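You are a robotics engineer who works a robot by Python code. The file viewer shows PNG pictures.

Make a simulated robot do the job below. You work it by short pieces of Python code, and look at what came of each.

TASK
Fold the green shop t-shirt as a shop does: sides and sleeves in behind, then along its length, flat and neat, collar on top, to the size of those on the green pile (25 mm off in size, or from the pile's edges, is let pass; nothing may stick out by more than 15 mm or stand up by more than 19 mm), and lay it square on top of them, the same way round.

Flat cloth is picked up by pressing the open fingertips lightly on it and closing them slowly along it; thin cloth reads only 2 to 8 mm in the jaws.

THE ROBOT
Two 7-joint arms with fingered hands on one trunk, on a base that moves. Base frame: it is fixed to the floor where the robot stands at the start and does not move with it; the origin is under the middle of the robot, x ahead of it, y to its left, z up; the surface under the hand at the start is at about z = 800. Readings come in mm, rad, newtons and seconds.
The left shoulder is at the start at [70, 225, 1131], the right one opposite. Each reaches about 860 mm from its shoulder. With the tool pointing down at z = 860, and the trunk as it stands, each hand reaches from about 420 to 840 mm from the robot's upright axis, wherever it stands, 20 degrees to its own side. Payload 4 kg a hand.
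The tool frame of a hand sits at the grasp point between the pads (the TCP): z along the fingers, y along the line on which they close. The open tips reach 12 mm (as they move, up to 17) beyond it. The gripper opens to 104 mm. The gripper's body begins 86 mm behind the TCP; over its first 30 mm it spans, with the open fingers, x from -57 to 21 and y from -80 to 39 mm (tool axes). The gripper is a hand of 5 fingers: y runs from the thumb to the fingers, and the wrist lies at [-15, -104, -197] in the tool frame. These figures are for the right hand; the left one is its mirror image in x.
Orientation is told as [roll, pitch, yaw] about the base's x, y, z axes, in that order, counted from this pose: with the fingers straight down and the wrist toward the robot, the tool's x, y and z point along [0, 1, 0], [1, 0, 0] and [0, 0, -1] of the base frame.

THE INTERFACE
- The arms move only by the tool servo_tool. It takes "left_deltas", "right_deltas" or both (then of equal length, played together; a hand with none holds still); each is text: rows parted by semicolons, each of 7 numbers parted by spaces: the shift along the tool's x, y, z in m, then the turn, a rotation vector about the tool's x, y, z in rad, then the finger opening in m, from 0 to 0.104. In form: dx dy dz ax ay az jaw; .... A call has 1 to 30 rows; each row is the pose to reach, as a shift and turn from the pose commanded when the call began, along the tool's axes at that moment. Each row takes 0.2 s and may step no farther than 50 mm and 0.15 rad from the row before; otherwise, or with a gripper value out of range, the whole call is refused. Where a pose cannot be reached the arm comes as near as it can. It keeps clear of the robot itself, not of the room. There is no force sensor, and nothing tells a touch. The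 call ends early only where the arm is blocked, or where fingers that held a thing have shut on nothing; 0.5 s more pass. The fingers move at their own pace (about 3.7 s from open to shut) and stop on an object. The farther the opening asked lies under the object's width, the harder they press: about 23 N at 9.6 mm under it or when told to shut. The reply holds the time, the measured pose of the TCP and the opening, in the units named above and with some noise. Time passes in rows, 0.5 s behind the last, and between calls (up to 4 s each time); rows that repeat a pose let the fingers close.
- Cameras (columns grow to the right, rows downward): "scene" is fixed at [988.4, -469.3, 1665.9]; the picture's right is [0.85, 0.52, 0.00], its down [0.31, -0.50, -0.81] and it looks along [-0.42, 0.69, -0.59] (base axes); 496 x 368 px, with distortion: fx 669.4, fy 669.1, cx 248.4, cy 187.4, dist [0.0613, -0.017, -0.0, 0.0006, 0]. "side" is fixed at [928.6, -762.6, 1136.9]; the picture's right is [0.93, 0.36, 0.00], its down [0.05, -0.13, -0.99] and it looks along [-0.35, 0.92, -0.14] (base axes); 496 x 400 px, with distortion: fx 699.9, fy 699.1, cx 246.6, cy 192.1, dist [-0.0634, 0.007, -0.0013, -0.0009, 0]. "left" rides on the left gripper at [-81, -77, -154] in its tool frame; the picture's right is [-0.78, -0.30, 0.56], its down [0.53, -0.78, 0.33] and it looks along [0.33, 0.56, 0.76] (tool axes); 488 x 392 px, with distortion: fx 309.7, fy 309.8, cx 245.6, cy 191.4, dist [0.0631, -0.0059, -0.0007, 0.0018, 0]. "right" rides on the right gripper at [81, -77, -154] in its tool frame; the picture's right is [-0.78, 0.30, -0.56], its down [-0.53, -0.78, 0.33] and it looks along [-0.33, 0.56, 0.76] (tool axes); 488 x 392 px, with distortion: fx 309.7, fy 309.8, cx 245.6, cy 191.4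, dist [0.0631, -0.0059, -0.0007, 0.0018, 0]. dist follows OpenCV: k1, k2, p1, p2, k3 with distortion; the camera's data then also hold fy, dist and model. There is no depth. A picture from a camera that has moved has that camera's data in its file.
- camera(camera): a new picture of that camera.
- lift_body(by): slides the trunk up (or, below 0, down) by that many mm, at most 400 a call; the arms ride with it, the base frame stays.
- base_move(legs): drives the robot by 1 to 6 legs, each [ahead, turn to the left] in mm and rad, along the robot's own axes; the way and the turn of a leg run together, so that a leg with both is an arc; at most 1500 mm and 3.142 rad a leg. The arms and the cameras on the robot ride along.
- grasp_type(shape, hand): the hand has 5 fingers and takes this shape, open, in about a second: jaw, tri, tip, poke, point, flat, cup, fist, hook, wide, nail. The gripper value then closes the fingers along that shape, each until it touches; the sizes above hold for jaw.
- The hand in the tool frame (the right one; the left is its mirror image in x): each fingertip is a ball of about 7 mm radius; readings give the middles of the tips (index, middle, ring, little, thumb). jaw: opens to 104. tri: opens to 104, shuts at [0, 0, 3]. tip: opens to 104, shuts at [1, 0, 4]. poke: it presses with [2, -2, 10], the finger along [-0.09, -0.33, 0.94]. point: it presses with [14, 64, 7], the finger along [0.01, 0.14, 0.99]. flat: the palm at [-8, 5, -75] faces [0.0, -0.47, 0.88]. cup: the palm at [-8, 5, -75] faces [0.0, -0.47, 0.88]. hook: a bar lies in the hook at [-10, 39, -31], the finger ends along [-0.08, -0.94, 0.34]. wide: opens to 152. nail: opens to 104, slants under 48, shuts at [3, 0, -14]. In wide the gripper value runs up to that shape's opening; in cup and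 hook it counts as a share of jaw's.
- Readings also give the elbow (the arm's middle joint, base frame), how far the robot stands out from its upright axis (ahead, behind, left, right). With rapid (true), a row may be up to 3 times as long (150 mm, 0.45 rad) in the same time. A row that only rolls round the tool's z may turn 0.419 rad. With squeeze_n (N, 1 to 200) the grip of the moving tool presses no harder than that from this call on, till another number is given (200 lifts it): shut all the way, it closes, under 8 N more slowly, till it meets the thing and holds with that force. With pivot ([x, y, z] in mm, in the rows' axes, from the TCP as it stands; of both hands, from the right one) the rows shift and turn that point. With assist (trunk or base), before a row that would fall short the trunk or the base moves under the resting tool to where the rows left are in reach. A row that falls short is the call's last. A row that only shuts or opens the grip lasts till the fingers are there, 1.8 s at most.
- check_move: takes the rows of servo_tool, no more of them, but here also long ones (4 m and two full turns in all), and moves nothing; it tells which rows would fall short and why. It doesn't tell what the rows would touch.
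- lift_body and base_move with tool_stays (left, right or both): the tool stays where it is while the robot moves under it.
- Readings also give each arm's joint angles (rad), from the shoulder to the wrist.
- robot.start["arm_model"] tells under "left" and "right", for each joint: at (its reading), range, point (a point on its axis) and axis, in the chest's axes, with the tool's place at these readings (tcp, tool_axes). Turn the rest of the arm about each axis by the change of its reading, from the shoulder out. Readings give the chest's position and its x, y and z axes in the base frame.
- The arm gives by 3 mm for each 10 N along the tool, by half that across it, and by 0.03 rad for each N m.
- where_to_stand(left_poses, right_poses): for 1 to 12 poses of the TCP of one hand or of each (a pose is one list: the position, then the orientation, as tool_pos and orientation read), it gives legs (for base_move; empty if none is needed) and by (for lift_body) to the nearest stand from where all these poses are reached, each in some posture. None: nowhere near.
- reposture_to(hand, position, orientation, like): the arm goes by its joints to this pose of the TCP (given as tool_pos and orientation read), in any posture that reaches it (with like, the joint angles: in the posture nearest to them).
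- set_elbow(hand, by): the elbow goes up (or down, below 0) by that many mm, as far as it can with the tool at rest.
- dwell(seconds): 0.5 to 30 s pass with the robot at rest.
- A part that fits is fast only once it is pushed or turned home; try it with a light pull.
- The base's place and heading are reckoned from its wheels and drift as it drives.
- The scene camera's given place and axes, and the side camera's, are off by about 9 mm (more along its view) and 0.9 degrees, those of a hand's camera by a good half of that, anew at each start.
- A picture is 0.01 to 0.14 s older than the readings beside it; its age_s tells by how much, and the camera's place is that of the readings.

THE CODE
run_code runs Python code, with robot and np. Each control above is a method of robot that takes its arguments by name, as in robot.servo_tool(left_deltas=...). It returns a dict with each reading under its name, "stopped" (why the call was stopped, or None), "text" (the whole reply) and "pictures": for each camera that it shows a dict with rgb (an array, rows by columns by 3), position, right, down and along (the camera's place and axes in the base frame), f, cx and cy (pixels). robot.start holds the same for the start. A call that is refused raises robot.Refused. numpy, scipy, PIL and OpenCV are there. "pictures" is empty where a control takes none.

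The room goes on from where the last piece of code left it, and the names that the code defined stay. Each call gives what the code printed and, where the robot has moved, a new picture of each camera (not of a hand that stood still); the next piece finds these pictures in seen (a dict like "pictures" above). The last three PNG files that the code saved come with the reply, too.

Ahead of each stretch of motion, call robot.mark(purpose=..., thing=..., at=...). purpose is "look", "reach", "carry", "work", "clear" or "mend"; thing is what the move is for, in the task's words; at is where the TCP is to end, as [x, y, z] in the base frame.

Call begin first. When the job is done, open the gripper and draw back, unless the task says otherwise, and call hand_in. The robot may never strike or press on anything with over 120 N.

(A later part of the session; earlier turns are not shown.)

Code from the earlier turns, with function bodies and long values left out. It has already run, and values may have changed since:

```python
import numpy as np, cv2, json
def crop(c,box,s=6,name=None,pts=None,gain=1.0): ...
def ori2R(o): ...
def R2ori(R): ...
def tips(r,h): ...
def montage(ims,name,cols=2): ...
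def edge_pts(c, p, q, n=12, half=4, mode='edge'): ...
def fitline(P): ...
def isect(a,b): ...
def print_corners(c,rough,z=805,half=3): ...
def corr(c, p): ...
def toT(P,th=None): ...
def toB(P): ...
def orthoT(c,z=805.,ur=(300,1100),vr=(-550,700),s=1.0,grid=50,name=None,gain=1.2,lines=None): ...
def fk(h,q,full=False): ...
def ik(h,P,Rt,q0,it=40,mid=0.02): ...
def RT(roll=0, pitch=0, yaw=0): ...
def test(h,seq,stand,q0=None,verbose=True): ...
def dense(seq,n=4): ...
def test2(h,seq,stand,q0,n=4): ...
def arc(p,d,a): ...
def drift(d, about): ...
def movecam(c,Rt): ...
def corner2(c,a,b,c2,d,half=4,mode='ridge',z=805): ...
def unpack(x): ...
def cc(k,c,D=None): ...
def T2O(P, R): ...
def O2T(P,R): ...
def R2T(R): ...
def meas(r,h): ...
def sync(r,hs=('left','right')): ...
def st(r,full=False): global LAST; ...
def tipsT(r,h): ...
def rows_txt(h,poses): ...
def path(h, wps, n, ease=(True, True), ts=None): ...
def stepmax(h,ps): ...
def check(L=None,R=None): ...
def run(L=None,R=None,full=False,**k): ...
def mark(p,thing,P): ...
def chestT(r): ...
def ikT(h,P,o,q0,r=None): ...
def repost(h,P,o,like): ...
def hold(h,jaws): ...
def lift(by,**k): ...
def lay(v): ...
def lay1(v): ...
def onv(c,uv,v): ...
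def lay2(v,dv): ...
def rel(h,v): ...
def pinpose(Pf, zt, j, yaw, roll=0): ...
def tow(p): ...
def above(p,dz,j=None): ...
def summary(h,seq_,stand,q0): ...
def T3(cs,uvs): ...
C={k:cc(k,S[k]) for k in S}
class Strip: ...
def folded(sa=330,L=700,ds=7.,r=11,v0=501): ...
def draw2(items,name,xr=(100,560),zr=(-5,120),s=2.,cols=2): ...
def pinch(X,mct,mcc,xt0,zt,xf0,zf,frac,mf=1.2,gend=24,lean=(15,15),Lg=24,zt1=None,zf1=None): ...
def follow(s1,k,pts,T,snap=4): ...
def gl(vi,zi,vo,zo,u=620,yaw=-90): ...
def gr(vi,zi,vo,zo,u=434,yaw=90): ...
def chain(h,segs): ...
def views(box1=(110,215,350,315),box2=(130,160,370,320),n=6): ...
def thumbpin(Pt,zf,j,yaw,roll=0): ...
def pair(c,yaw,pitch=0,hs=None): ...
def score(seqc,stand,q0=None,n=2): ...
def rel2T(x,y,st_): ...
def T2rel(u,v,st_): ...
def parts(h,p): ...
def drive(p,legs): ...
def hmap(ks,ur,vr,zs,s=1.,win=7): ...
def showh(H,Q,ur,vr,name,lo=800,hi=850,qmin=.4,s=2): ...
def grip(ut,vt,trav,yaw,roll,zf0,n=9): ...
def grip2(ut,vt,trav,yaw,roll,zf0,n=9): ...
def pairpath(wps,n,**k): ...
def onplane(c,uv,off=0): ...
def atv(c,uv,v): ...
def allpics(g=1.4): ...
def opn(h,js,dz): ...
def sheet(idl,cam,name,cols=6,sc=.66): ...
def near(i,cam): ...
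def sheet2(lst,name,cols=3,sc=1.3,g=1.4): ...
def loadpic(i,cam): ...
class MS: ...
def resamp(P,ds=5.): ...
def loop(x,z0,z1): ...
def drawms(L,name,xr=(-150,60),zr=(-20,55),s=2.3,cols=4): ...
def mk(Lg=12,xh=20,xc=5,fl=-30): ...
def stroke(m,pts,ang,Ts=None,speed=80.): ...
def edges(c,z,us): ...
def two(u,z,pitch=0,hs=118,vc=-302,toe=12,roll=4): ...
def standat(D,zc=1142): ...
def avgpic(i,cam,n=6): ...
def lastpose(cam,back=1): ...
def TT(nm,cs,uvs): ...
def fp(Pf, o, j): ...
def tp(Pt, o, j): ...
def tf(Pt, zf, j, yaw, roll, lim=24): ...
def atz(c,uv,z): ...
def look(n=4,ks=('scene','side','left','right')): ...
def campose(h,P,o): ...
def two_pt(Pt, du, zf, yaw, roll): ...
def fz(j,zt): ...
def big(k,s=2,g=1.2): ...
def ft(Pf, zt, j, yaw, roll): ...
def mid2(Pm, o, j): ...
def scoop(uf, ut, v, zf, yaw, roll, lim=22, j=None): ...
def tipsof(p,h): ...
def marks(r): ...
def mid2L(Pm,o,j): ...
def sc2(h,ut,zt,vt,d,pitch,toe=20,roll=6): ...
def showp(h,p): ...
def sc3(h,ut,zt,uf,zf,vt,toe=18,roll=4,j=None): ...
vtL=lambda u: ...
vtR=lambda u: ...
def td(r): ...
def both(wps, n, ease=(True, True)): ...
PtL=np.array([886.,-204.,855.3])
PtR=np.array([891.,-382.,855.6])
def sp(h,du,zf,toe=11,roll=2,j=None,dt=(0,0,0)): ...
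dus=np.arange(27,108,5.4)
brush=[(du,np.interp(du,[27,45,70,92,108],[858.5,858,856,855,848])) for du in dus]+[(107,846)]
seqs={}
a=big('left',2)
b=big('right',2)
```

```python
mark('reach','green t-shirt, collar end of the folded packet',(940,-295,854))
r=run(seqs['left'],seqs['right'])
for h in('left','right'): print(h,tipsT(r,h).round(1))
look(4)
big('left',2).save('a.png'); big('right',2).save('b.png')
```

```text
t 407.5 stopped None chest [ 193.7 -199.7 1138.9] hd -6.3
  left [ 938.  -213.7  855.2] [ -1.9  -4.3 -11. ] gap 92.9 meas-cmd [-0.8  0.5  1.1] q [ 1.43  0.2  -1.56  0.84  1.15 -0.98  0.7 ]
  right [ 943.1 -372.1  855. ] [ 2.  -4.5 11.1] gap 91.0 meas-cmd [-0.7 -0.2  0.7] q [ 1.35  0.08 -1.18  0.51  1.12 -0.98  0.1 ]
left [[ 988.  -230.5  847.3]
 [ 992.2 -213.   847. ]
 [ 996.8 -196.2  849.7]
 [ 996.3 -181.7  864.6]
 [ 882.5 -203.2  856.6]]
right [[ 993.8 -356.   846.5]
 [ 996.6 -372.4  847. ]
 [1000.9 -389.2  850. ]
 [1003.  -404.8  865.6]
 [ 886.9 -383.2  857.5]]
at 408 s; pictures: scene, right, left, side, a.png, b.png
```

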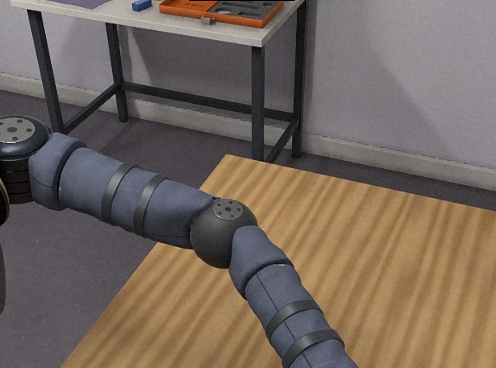

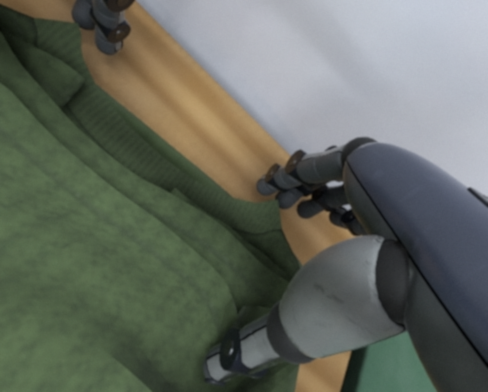

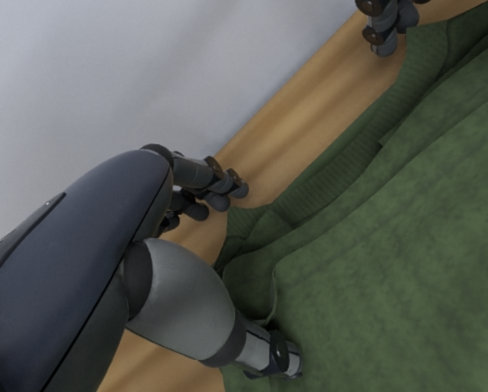

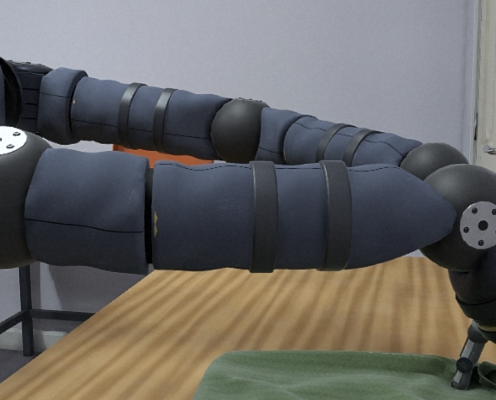

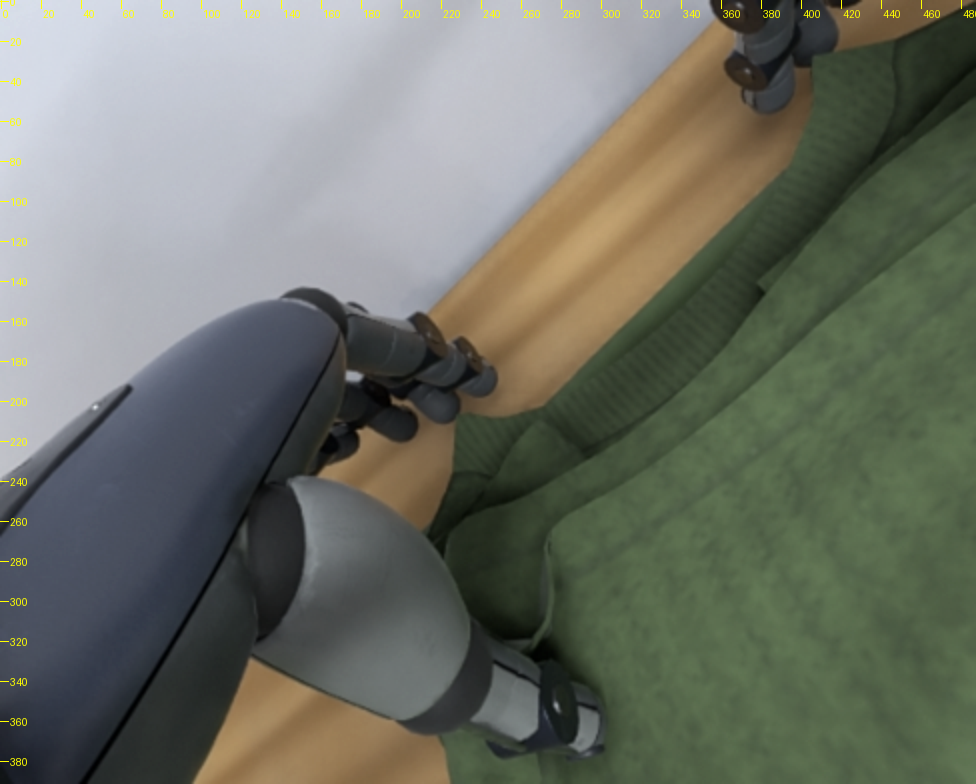

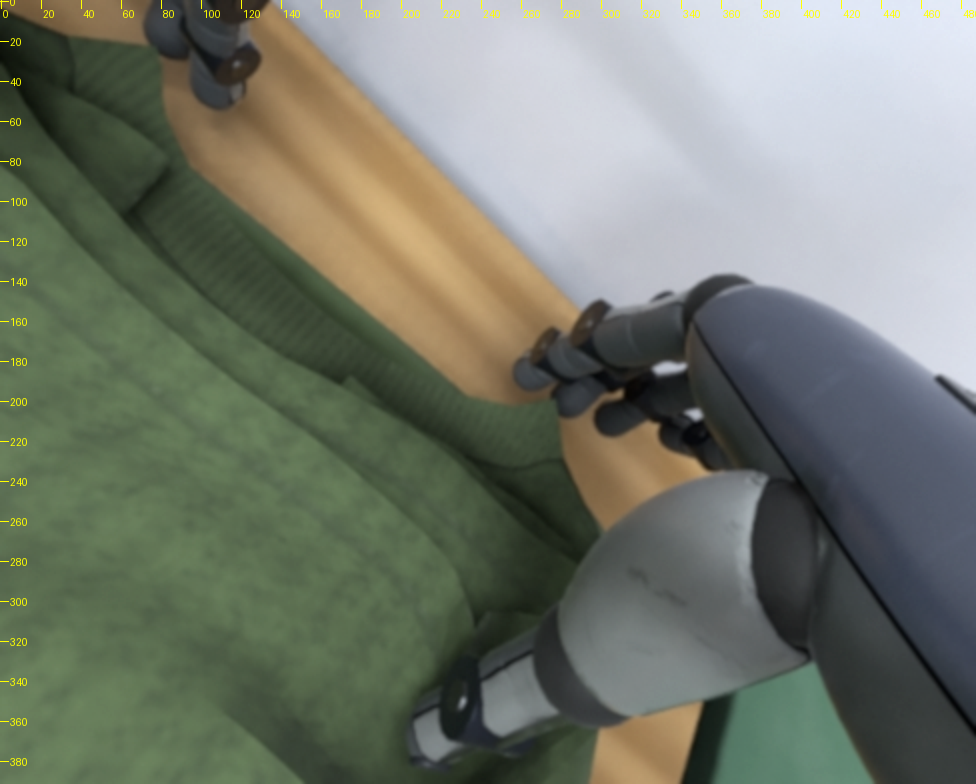

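```python
cs=[C['left'],C['right']]
TT('neckL',cs,[(227.5,206),(79,22)])
TT('neckR',cs,[(406,28),(277,200)])
TT('flapL',cs,[(272,211),(83,78)])
TT('flapR',cs,[(380,144),(174,188)])
TT('back collar L',cs,[(273,203),(93,81)])
TT('back collar R',cs,[(393,83),(232,197)])
o1=orthoT(C['left'],z=856,ur=(820,1020),vr=(-460,-130),s=3,grid=20,gain=1.5)
o2=orthoT(C['right'],z=856,ur=(820,1020),vr=(-460,-130),s=3,grid=20,gain=1.5)
montage([o1,o2],'a.png',cols=1)
```

```text
neckL [ 982.2 -217.3  851.8] [[-0.3, -0.4], [-0.4, 0.4]]
neckR [ 987.9 -367.4  851.7] [[0.1, 0.1], [0.1, -0.1]]
flapL [ 958.7 -240.1  849.3] [[-1.2, -1.5], [-1.8, 1.5]]
flapR [ 945.7 -312.   848.4] [[-1.3, -1.4], [-1.3, 1.3]]
back collar L [ 962.4 -243.5  848.5] [[-0.7, -0.8], [-1.0, 0.9]]
back collar R [ 972.3 -343.7  841.5] [[0.1, 0.1], [0.1, -0.1]]
at 408 s; pictures: a.png
```

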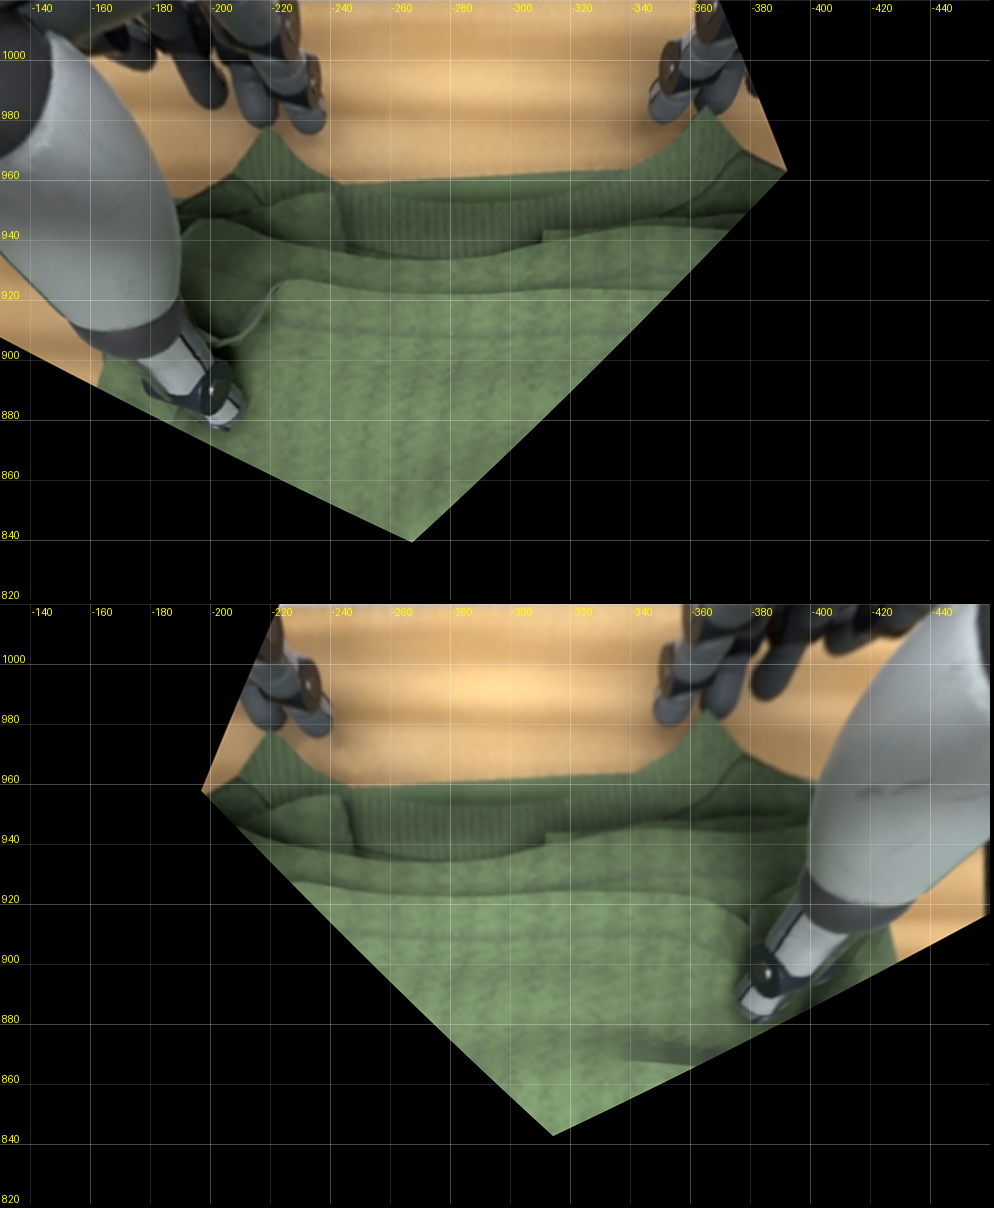

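```python
mark('reach','green t-shirt, collar end of the folded packet',(922,-295,856))
prof=[(102,844.5),(97,844.8),(92,846.3),(86.5,846.4),(81,846.5),(76,847),(71.5,848.5)]
L=[sp('left',d,z) for d,z in prof]; R=[sp('right',d+ (0 if i<1 else 0),z) for i,(d,z) in enumerate(prof)]
for p in L: showp('left',p)
for p in R: showp('right',p)
r=run(L,R)
for h in('left','right'): print(h,tipsT(r,h).round(1))
look(4,('left','right'))
big('left',2,1.5).save('a.png'); big('right',2,1.5).save('b.png')
```

```text
left [ 936.4 -213.7  853.4] 87.6 idx [ 985.  -229.4  845.1] mid [ 988.2 -212.7  844.5] th [ 886.  -204.   855.3]
left [ 934.  -213.2  853.5] 82.6 idx [ 980.1 -228.4  845.4] mid [ 983.3 -211.8  844.8] th [ 886.  -204.   855.3]
left [ 931.5 -212.7  854.3] 77.4 idx [ 975.2 -227.5  846.9] mid [ 978.4 -210.8  846.3] th [ 886.  -204.   855.3]
left [ 928.8 -212.2  854.3] 72.0 idx [ 969.8 -226.4  847. ] mid [ 973.  -209.8  846.4] th [ 886.  -204.   855.3]
left [ 926.1 -211.7  854.4] 66.5 idx [ 964.4 -225.4  847.1] mid [ 967.6 -208.7  846.5] th [ 886.  -204.   855.3]
left [ 923.6 -211.2  854.6] 61.5 idx [ 959.5 -224.4  847.6] mid [ 962.7 -207.7  847. ] th [ 886.  -204.   855.3]
left [ 921.4 -210.8  855.4] 56.8 idx [ 955.1 -223.6  849.1] mid [ 958.3 -206.9  848.5] th [ 886.  -204.   855.3]
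right [ 941.4 -372.3  853.5] 87.6 idx [ 990.  -356.6  845.1] mid [ 993.2 -373.3  844.5] th [ 891.  -382.   855.6]
right [ 939.  -372.8  853.7] 82.6 idx [ 985.1 -357.6  845.4] mid [ 988.3 -374.2  844.8] th [ 891.  -382.   855.6]
right [ 936.5 -373.3  854.4] 77.5 idx [ 980.2 -358.5  846.9] mid [ 983.4 -375.2  846.3] th [ 891.  -382.   855.6]
right [ 933.8 -373.8  854.5] 72.0 idx [ 974.8 -359.6  847. ] mid [ 978.  -376.2  846.4] th [ 891.  -382.   855.6]
right [ 931.1 -374.3  854.5] 66.5 idx [ 969.4 -360.6  847.1] mid [ 972.6 -377.3  846.5] th [ 891.  -382.   855.6]
right [ 928.7 -374.8  854.8] 61.5 idx [ 964.5 -361.6  847.6] mid [ 967.7 -378.3  847. ] th [ 891.  -382.   855.6]
right [ 926.4 -375.2  855.5] 56.9 idx [ 960.1 -362.4  849.1] mid [ 963.3 -379.1  848.5] th [ 891.  -382.   855.6]
t 410.2 stopped None chest [ 193.4 -200.  1138.9] hd -6.3
  left [ 920.4 -210.7  856.1] [ -2.   -4.6 -10.9] gap 60.7 meas-cmd [-1.   0.1  0.7] q [ 1.43  0.26 -1.57  0.97  1.12 -1.01  0.78]
  right [ 925.4 -375.4  856.4] [ 2.  -4.6 11.1] gap 38.9 meas-cmd [-1.  -0.1  0.9] q [ 1.31  0.18 -1.2   0.73  1.08 -1.03  0.22]
left [[ 956.5 -224.4  848.9]
 [ 957.3 -206.6  848.8]
 [ 960.6 -190.3  851.9]
 [ 966.6 -176.9  864.1]
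 [ 882.7 -204.   855.8]]
right [[ 945.6 -364.5  851.4]
 [ 951.6 -381.3  851.2]
 [ 953.2 -398.   853.7]
 [ 959.  -413.3  864.8]
 [ 904.5 -378.9  856.3]]
at 412 s; pictures: scene, right, left, side, a.png, b.png
```

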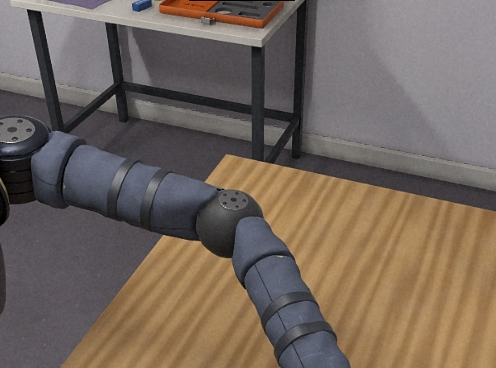

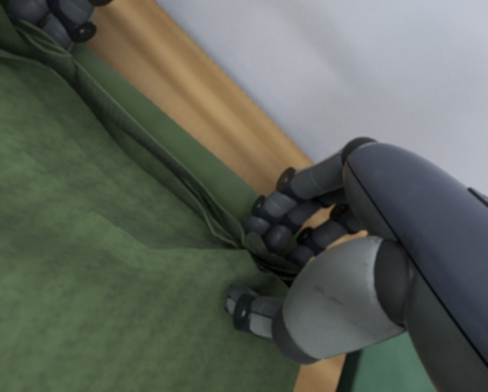

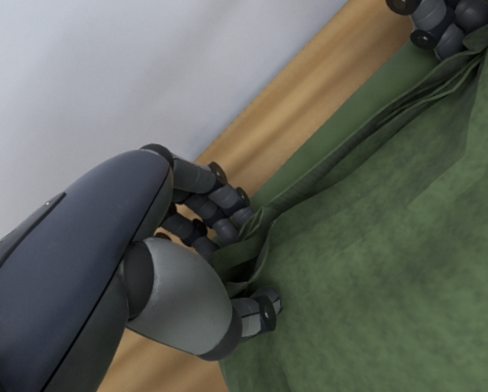

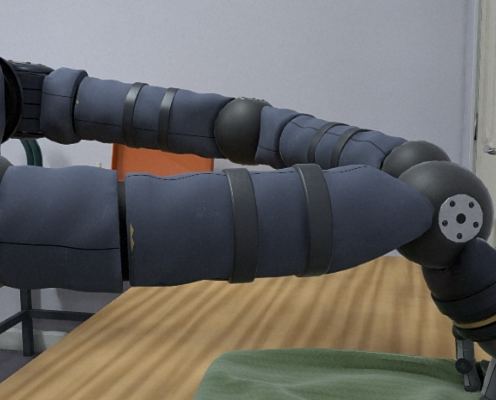

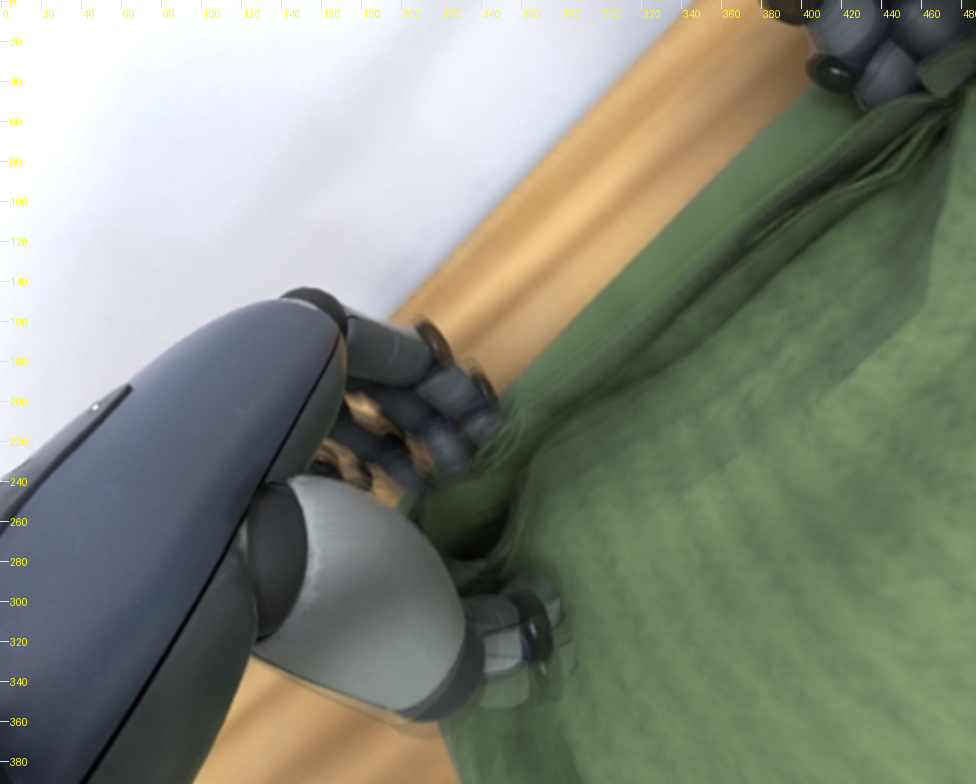

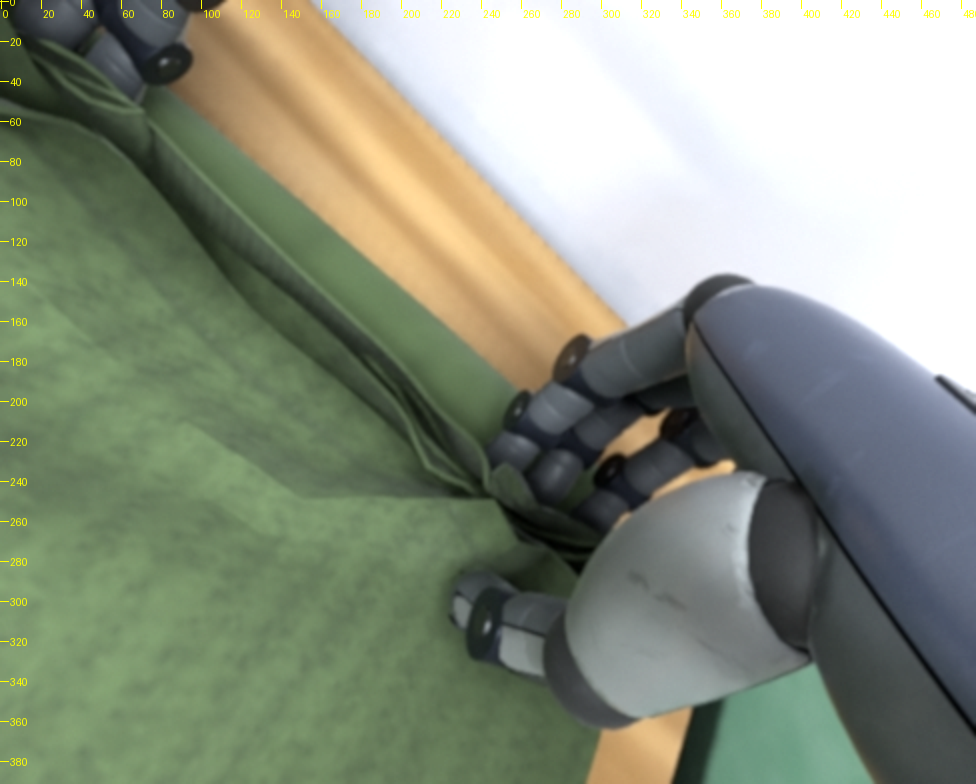

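```python
look(4,('left','right'))
r=robot.camera(camera='left')
print([k for k in r.keys()])
try:
    for h in('left','right'): print(h,r[h+'_finger_gap'],tipsT(r,h).round(1))
except Exception as e: print(e)
crop(C['left'],(160,140,360,340),5,'a.png',gain=1.6); crop(C['right'],(160,140,360,340),5,'b.png',gain=1.6)
montage([crop(C['left'],(368,0,488,120),7,gain=1.7),crop(C['right'],(0,0,120,120),7,gain=1.7)],'c.png')
```

```text
['stopped', 'text', 'taken', 'pictures']
'left_finger_gap'
at 412 s; pictures: a.png, b.png, c.png
```

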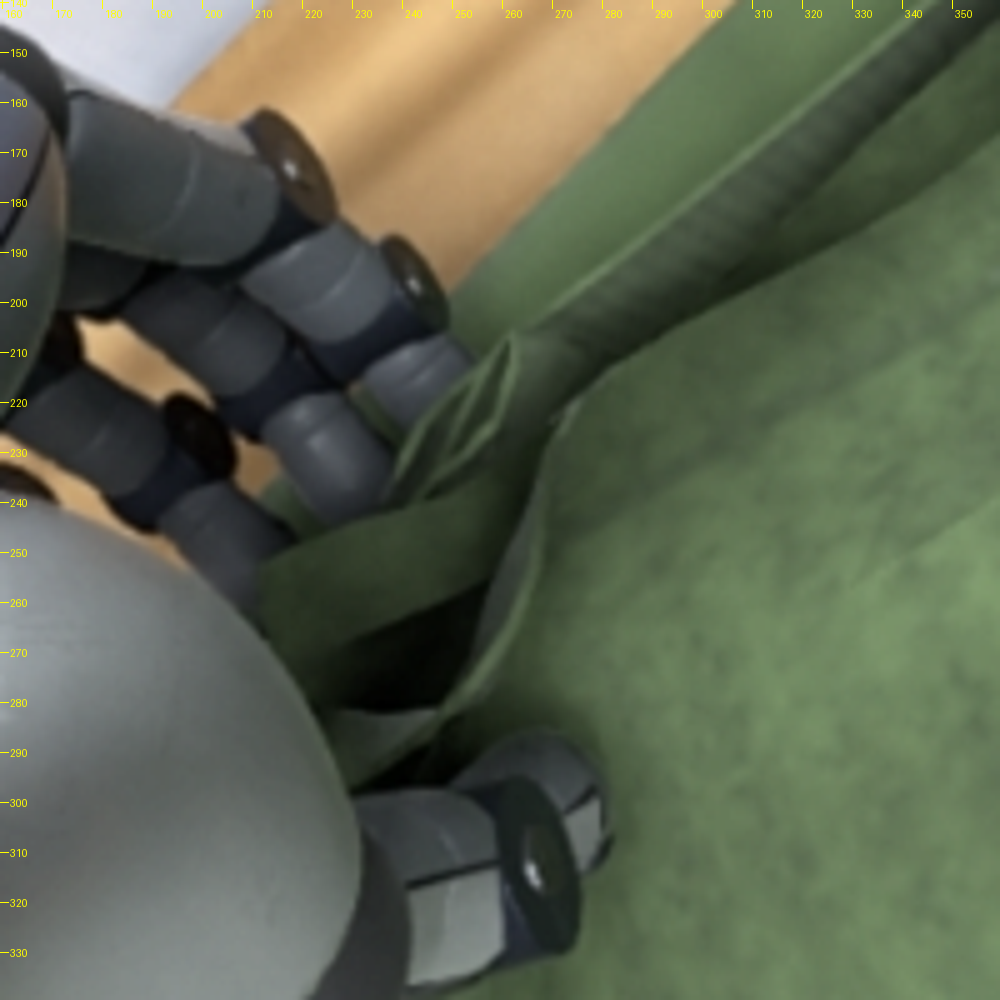

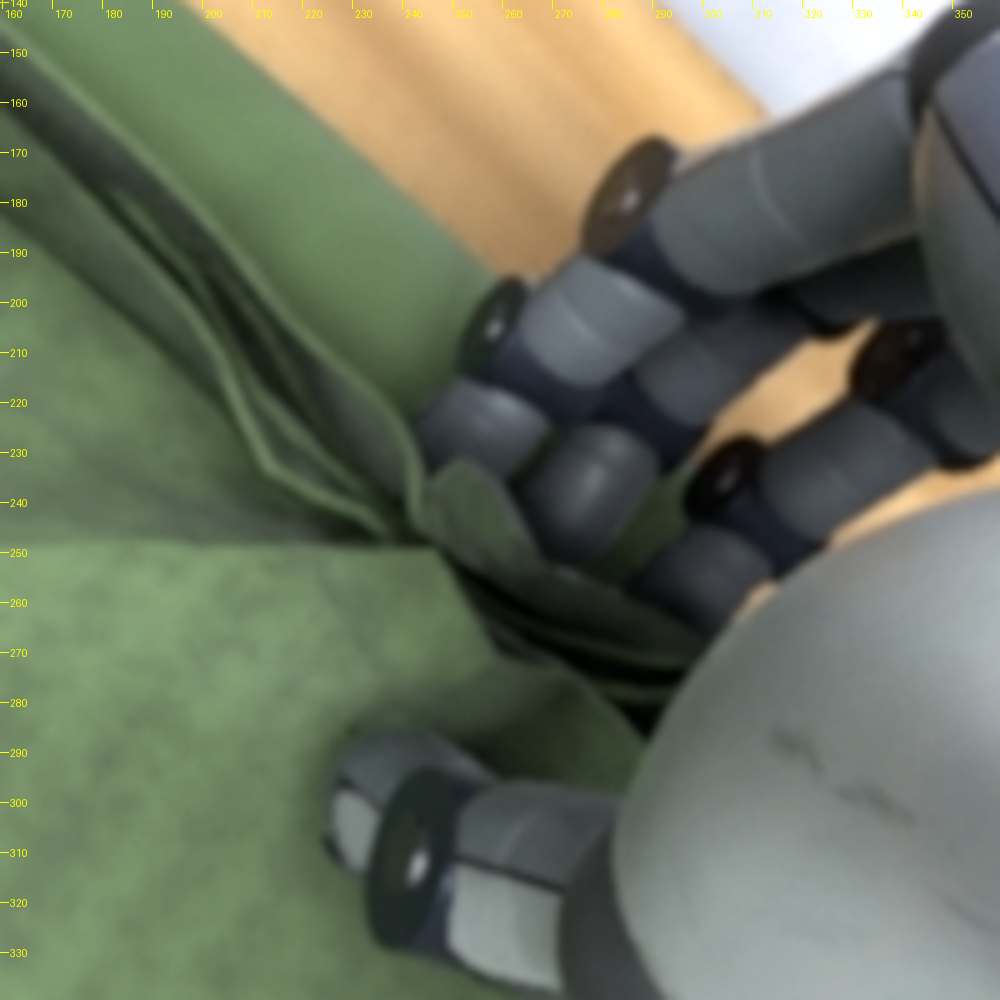

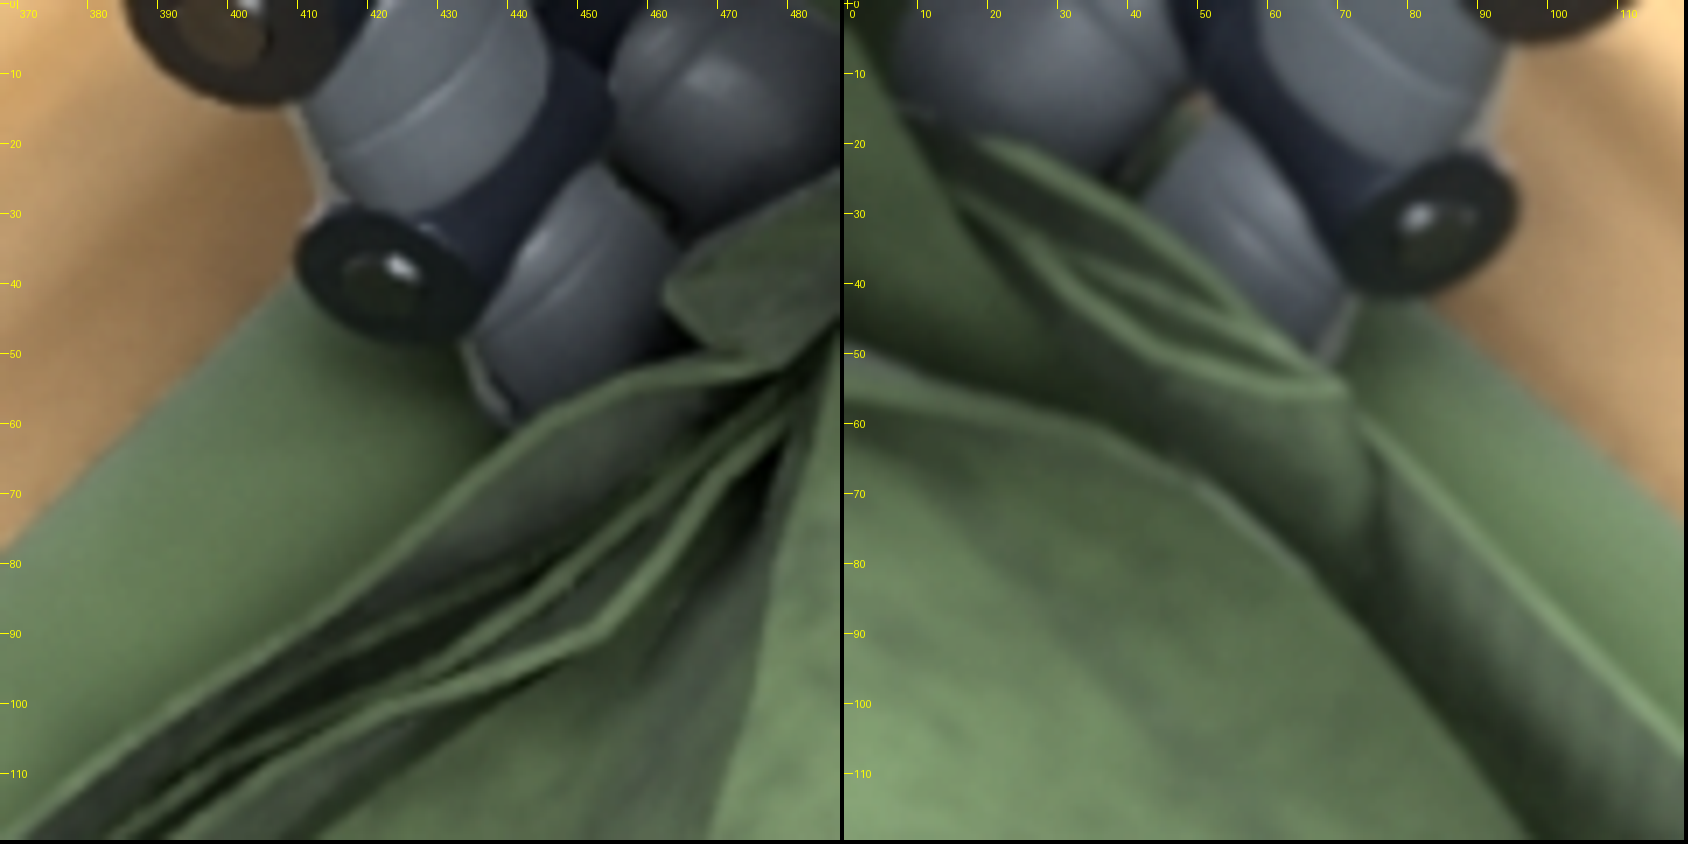

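```python
r=robot.dwell(seconds=0.5); st(r)
for h in('left','right'): print(h,tipsT(r,h).round(1)); print(np.array(r[h+'_fingertips']))
```

```text
t 412.0 stopped None chest [ 193.7 -199.7 1138.9] hd -6.3
  left [ 920.7 -210.3  857. ] [ -1.8  -4.2 -10.9] gap 38.9 meas-cmd [-0.7  0.5  1.6] q [ 1.44  0.26 -1.57  0.98  1.11 -1.01  0.79]
  right [ 925.5 -375.2  856.9] [ 2.  -4.6 11.1] gap 25.9 meas-cmd [-0.9  0.1  1.4] q [ 1.31  0.18 -1.2   0.74  1.08 -1.03  0.22]
left [[ 946.4 -221.7  851.9]
 [ 947.2 -204.6  850.8]
 [ 946.3 -186.5  854.1]
 [ 952.  -171.7  866.5]
 [ 896.4 -205.6  857. ]]
[[ -6.3  27.7   3.3]
 [ 10.7  25.3   4. ]
 [ 28.2  20.8   0.5]
 [ 43.4  22.7 -12.5]
 [  0.  -24.7   1.8]]
right [[ 941.7 -365.8  851.8]
 [ 944.6 -382.7  851.2]
 [ 942.7 -400.6  855. ]
 [ 948.1 -415.7  866.1]
 [ 903.1 -379.   856.1]]
[[  5.9  18.1   3.9]
 [-11.2  17.7   3.9]
 [-28.3  12.1  -0.1]
 [-43.7  13.6 -11.9]
 [  0.4 -22.6   2.6]]
at 412 s; pictures: scene, side
```

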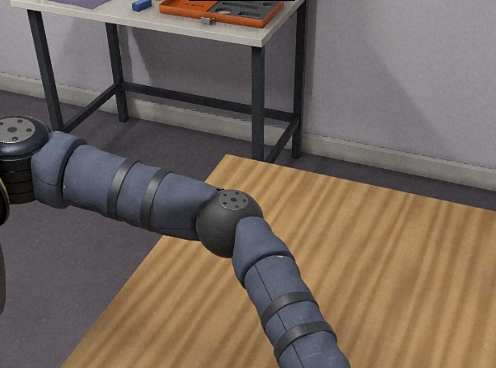

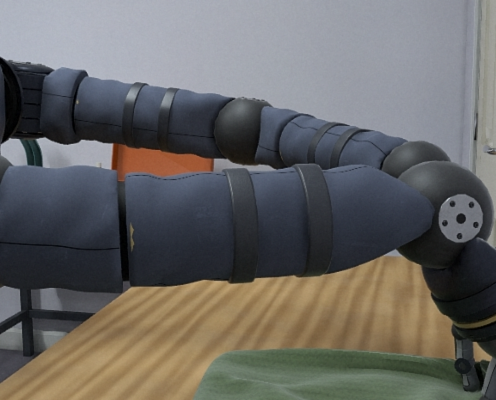

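```python
look(4,('left','right'))
big('left',2,1.6).save('a.png'); big('right',2,1.6).save('b.png')
cs=[C['left'],C['right']]
TT('flapL corner',cs,[(262.5,206.5),(71,55)])
TT('neckR',cs,[(462,41),(251,231)])
TT('hem R',cs,[(454,89),(212,233)])
TT('hem L',cs,[(275,219),(50,68)])
```

```text
flapL corner [ 940.1 -236.5  863.3] [[-0.6, -0.7], [-0.8, 0.8]]
neckR [ 929.8 -359.5  871.5] [[-0.2, -0.2], [-0.1, 0.2]]
hem R [ 917.7 -344.5  863.7] [[-0.1, -0.1], [-0.1, 0.1]]
hem L [ 924.9 -239.7  869.3] [[-0.2, -0.3], [-0.3, 0.3]]
at 412 s; pictures: a.png, b.png
```

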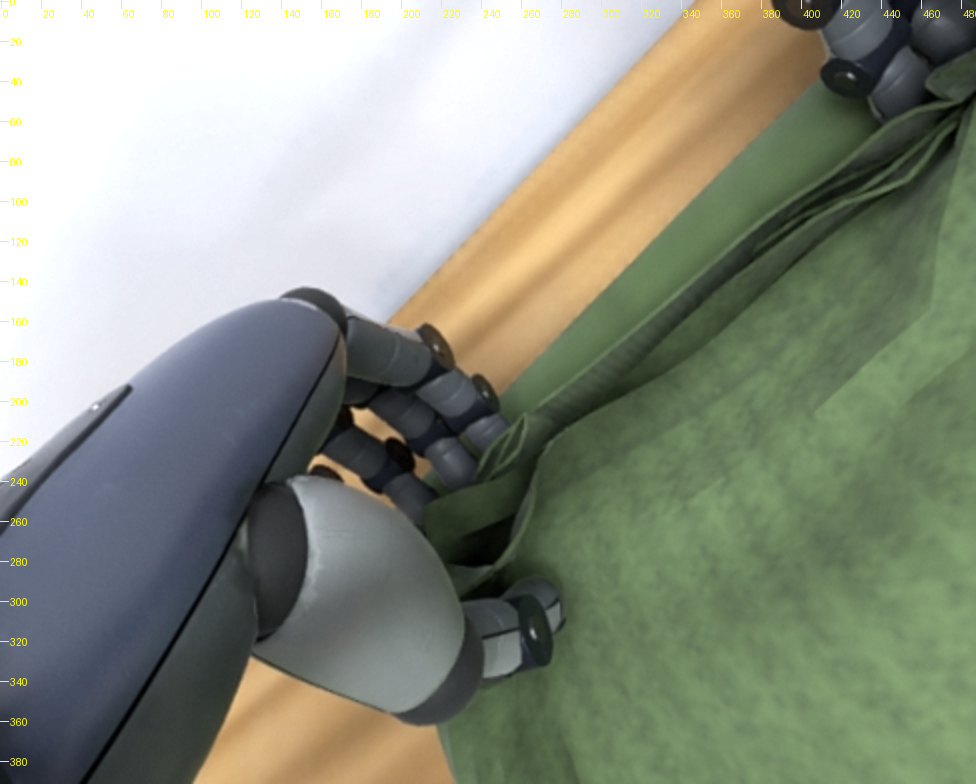

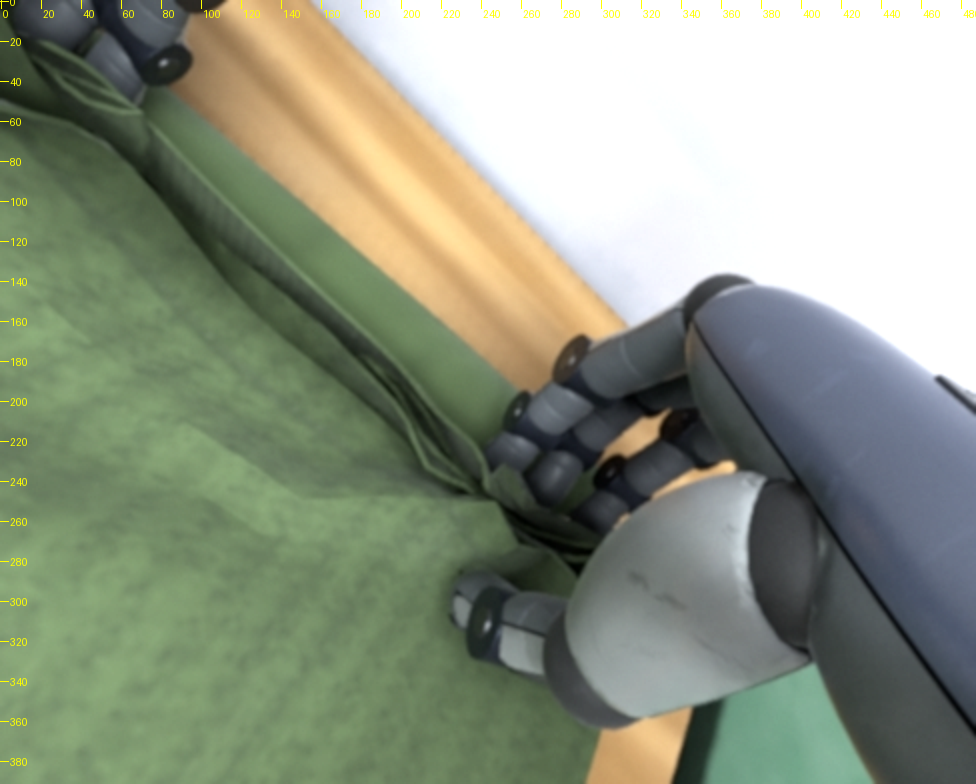

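```python
def fin(h,Pt,j0,n=6):
    s=1 if h=='right' else -1; out=[]
    for i in range(1,n+1):
        je=max(j0-5.3*i+1.5,8); pit=-4.5+ (5+4.5)*min(i/5,1)
        P,R,_=tp(Pt,(s*2,pit,s*11),je); out.append((P,R,max(57-8*i-6,0) if i<5 else 0))
    out+= [(out[-1][0],out[-1][1],0.)]*3
    return out
L=fin('left',(897,-205.8,855.5),34.4); R=fin('right',(903.8,-379,855.6),30.2)
for p in L: print(p[0].round(1),R2T(p[1]).round(1),p[2])
r=run(L,R,squeeze_n=14)
for h in('left','right'): print(h,tipsT(r,h).round(1))
print(td(r))
look(4,('left','right'))
big('left',2,1.5).save('a.png'); big('right',2,1.5).save('b.png')
```

```text
[ 919.5 -210.1  857.3] [ -2.   -2.6 -11. ] 43
[ 916.8 -209.6  858.1] [ -2.   -0.7 -11. ] 35
[ 914.1 -209.   858.7] [ -2.    1.2 -11. ] 27
[ 911.4 -208.5  859.1] [ -2.    3.1 -11. ] 19
[ 908.7 -208.   859.4] [ -2.   5. -11.] 0
[ 908.  -207.8  859.3] [ -2.   5. -11.] 0
[ 908.  -207.8  859.3] [ -2.   5. -11.] 0.0
[ 908.  -207.8  859.3] [ -2.   5. -11.] 0.0
[ 908.  -207.8  859.3] [ -2.   5. -11.] 0.0
t 414.3 stopped None chest [ 193.5 -199.7 1138.3] hd -6.3
  left [ 907.8 -207.9  860.6] [ -1.9   4.9 -10.9] gap 16.6 meas-cmd [-0.2 -0.   1.3] q [ 1.44  0.38 -1.65  1.25  0.88 -0.94  1.06]
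  right [ 913.5 -376.7  861.2] [ 1.9  5.  11.2] gap 14.1 meas-cmd [-1.3  0.3  1.8] q [ 1.25  0.36 -1.24  1.08  0.95 -0.91  0.44]
left [[ 921.1 -215.8  858.7]
 [ 925.  -200.6  858.2]
 [ 925.2 -183.4  860.5]
 [ 927.8 -168.8  872.2]
 [ 903.1 -207.9  860.2]]
right [[ 927.3 -368.6  858.7]
 [ 929.  -384.9  859.8]
 [ 929.9 -401.4  861.7]
 [ 933.3 -416.8  872.6]
 [ 905.4 -376.8  859.4]]
[19.8, 23.4]
at 414 s; pictures: scene, right, left, side, a.png, b.png
```

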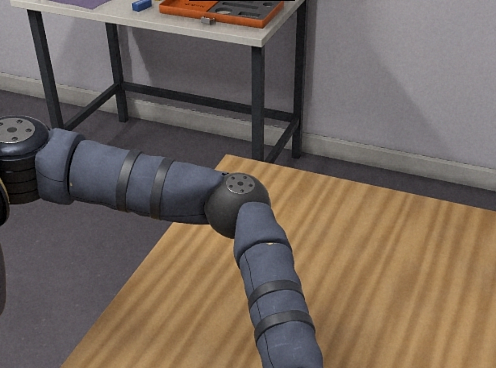

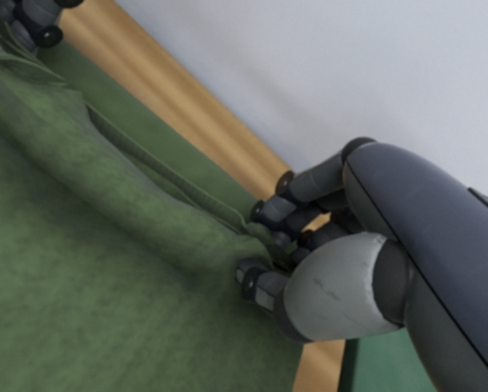

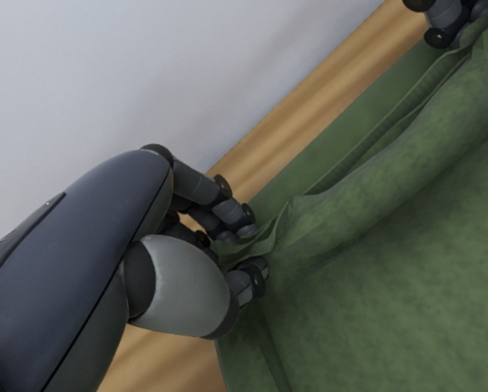

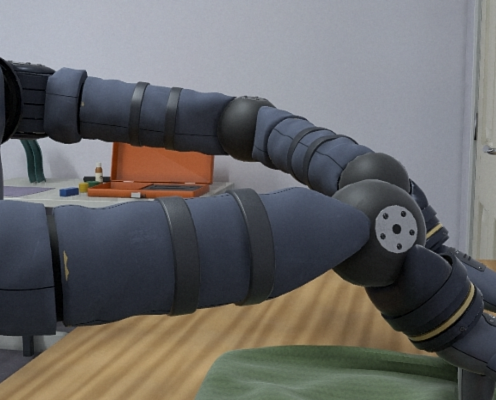

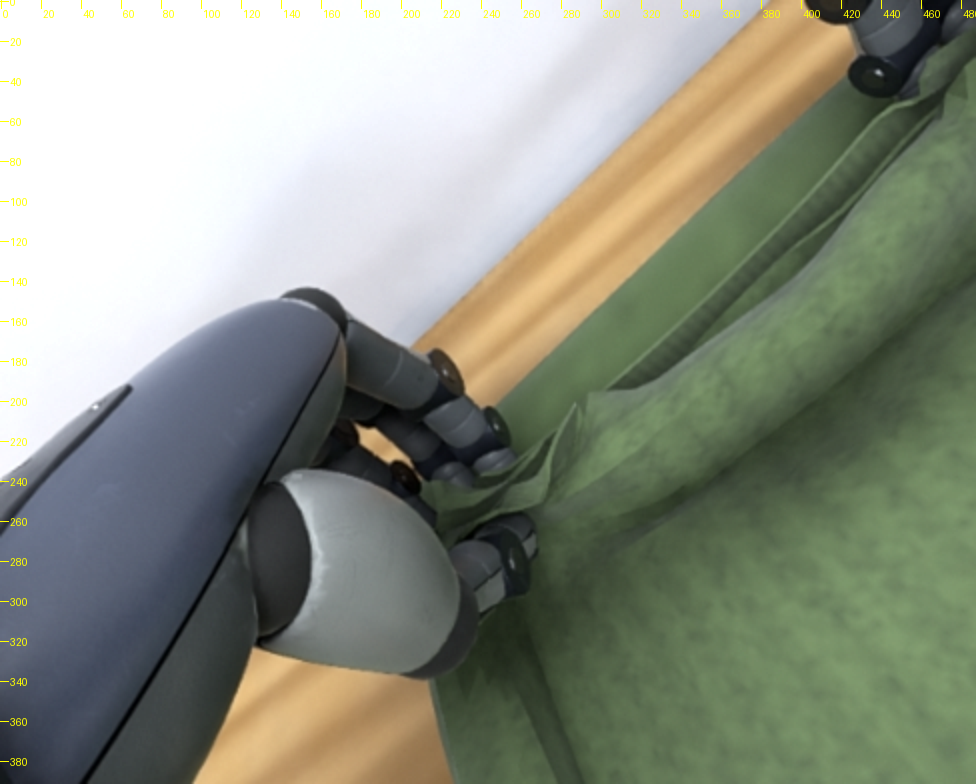

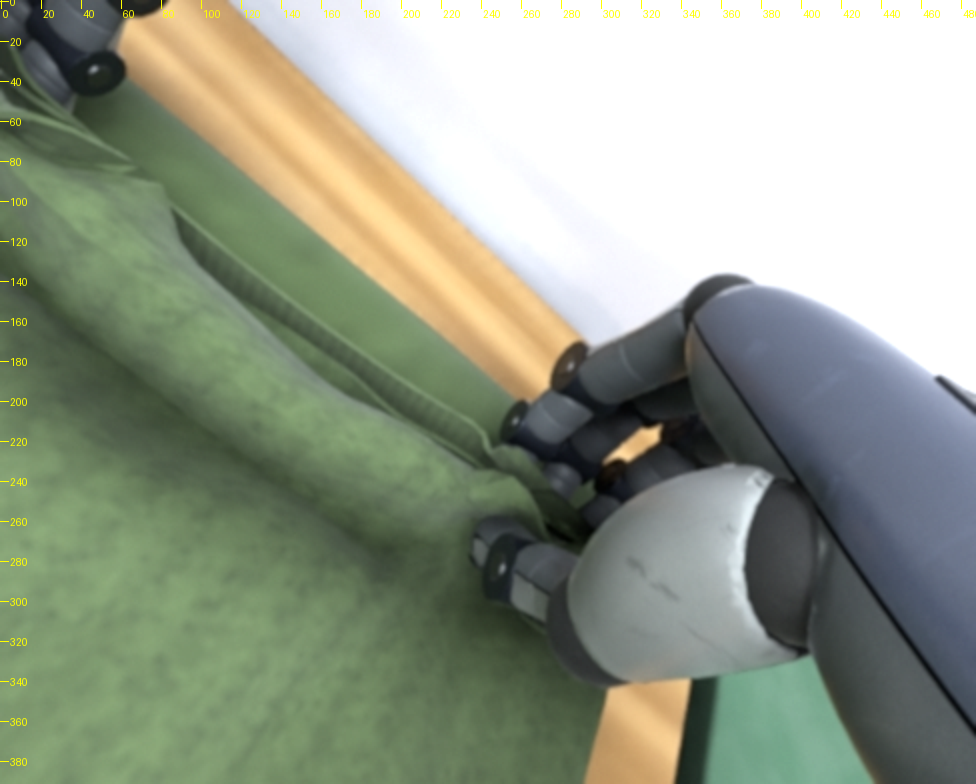

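```python
look(4,('left','right'))
crop(C['left'],(190,150,350,310),6,'a.png',gain=1.7); crop(C['right'],(170,150,330,310),6,'b.png',gain=1.7)
montage([crop(C['left'],(368,0,488,120),7,gain=1.7),crop(C['right'],(0,0,120,120),7,gain=1.7)],'c.png')
```

```text
at 414 s; pictures: a.png, b.png, c.png
```

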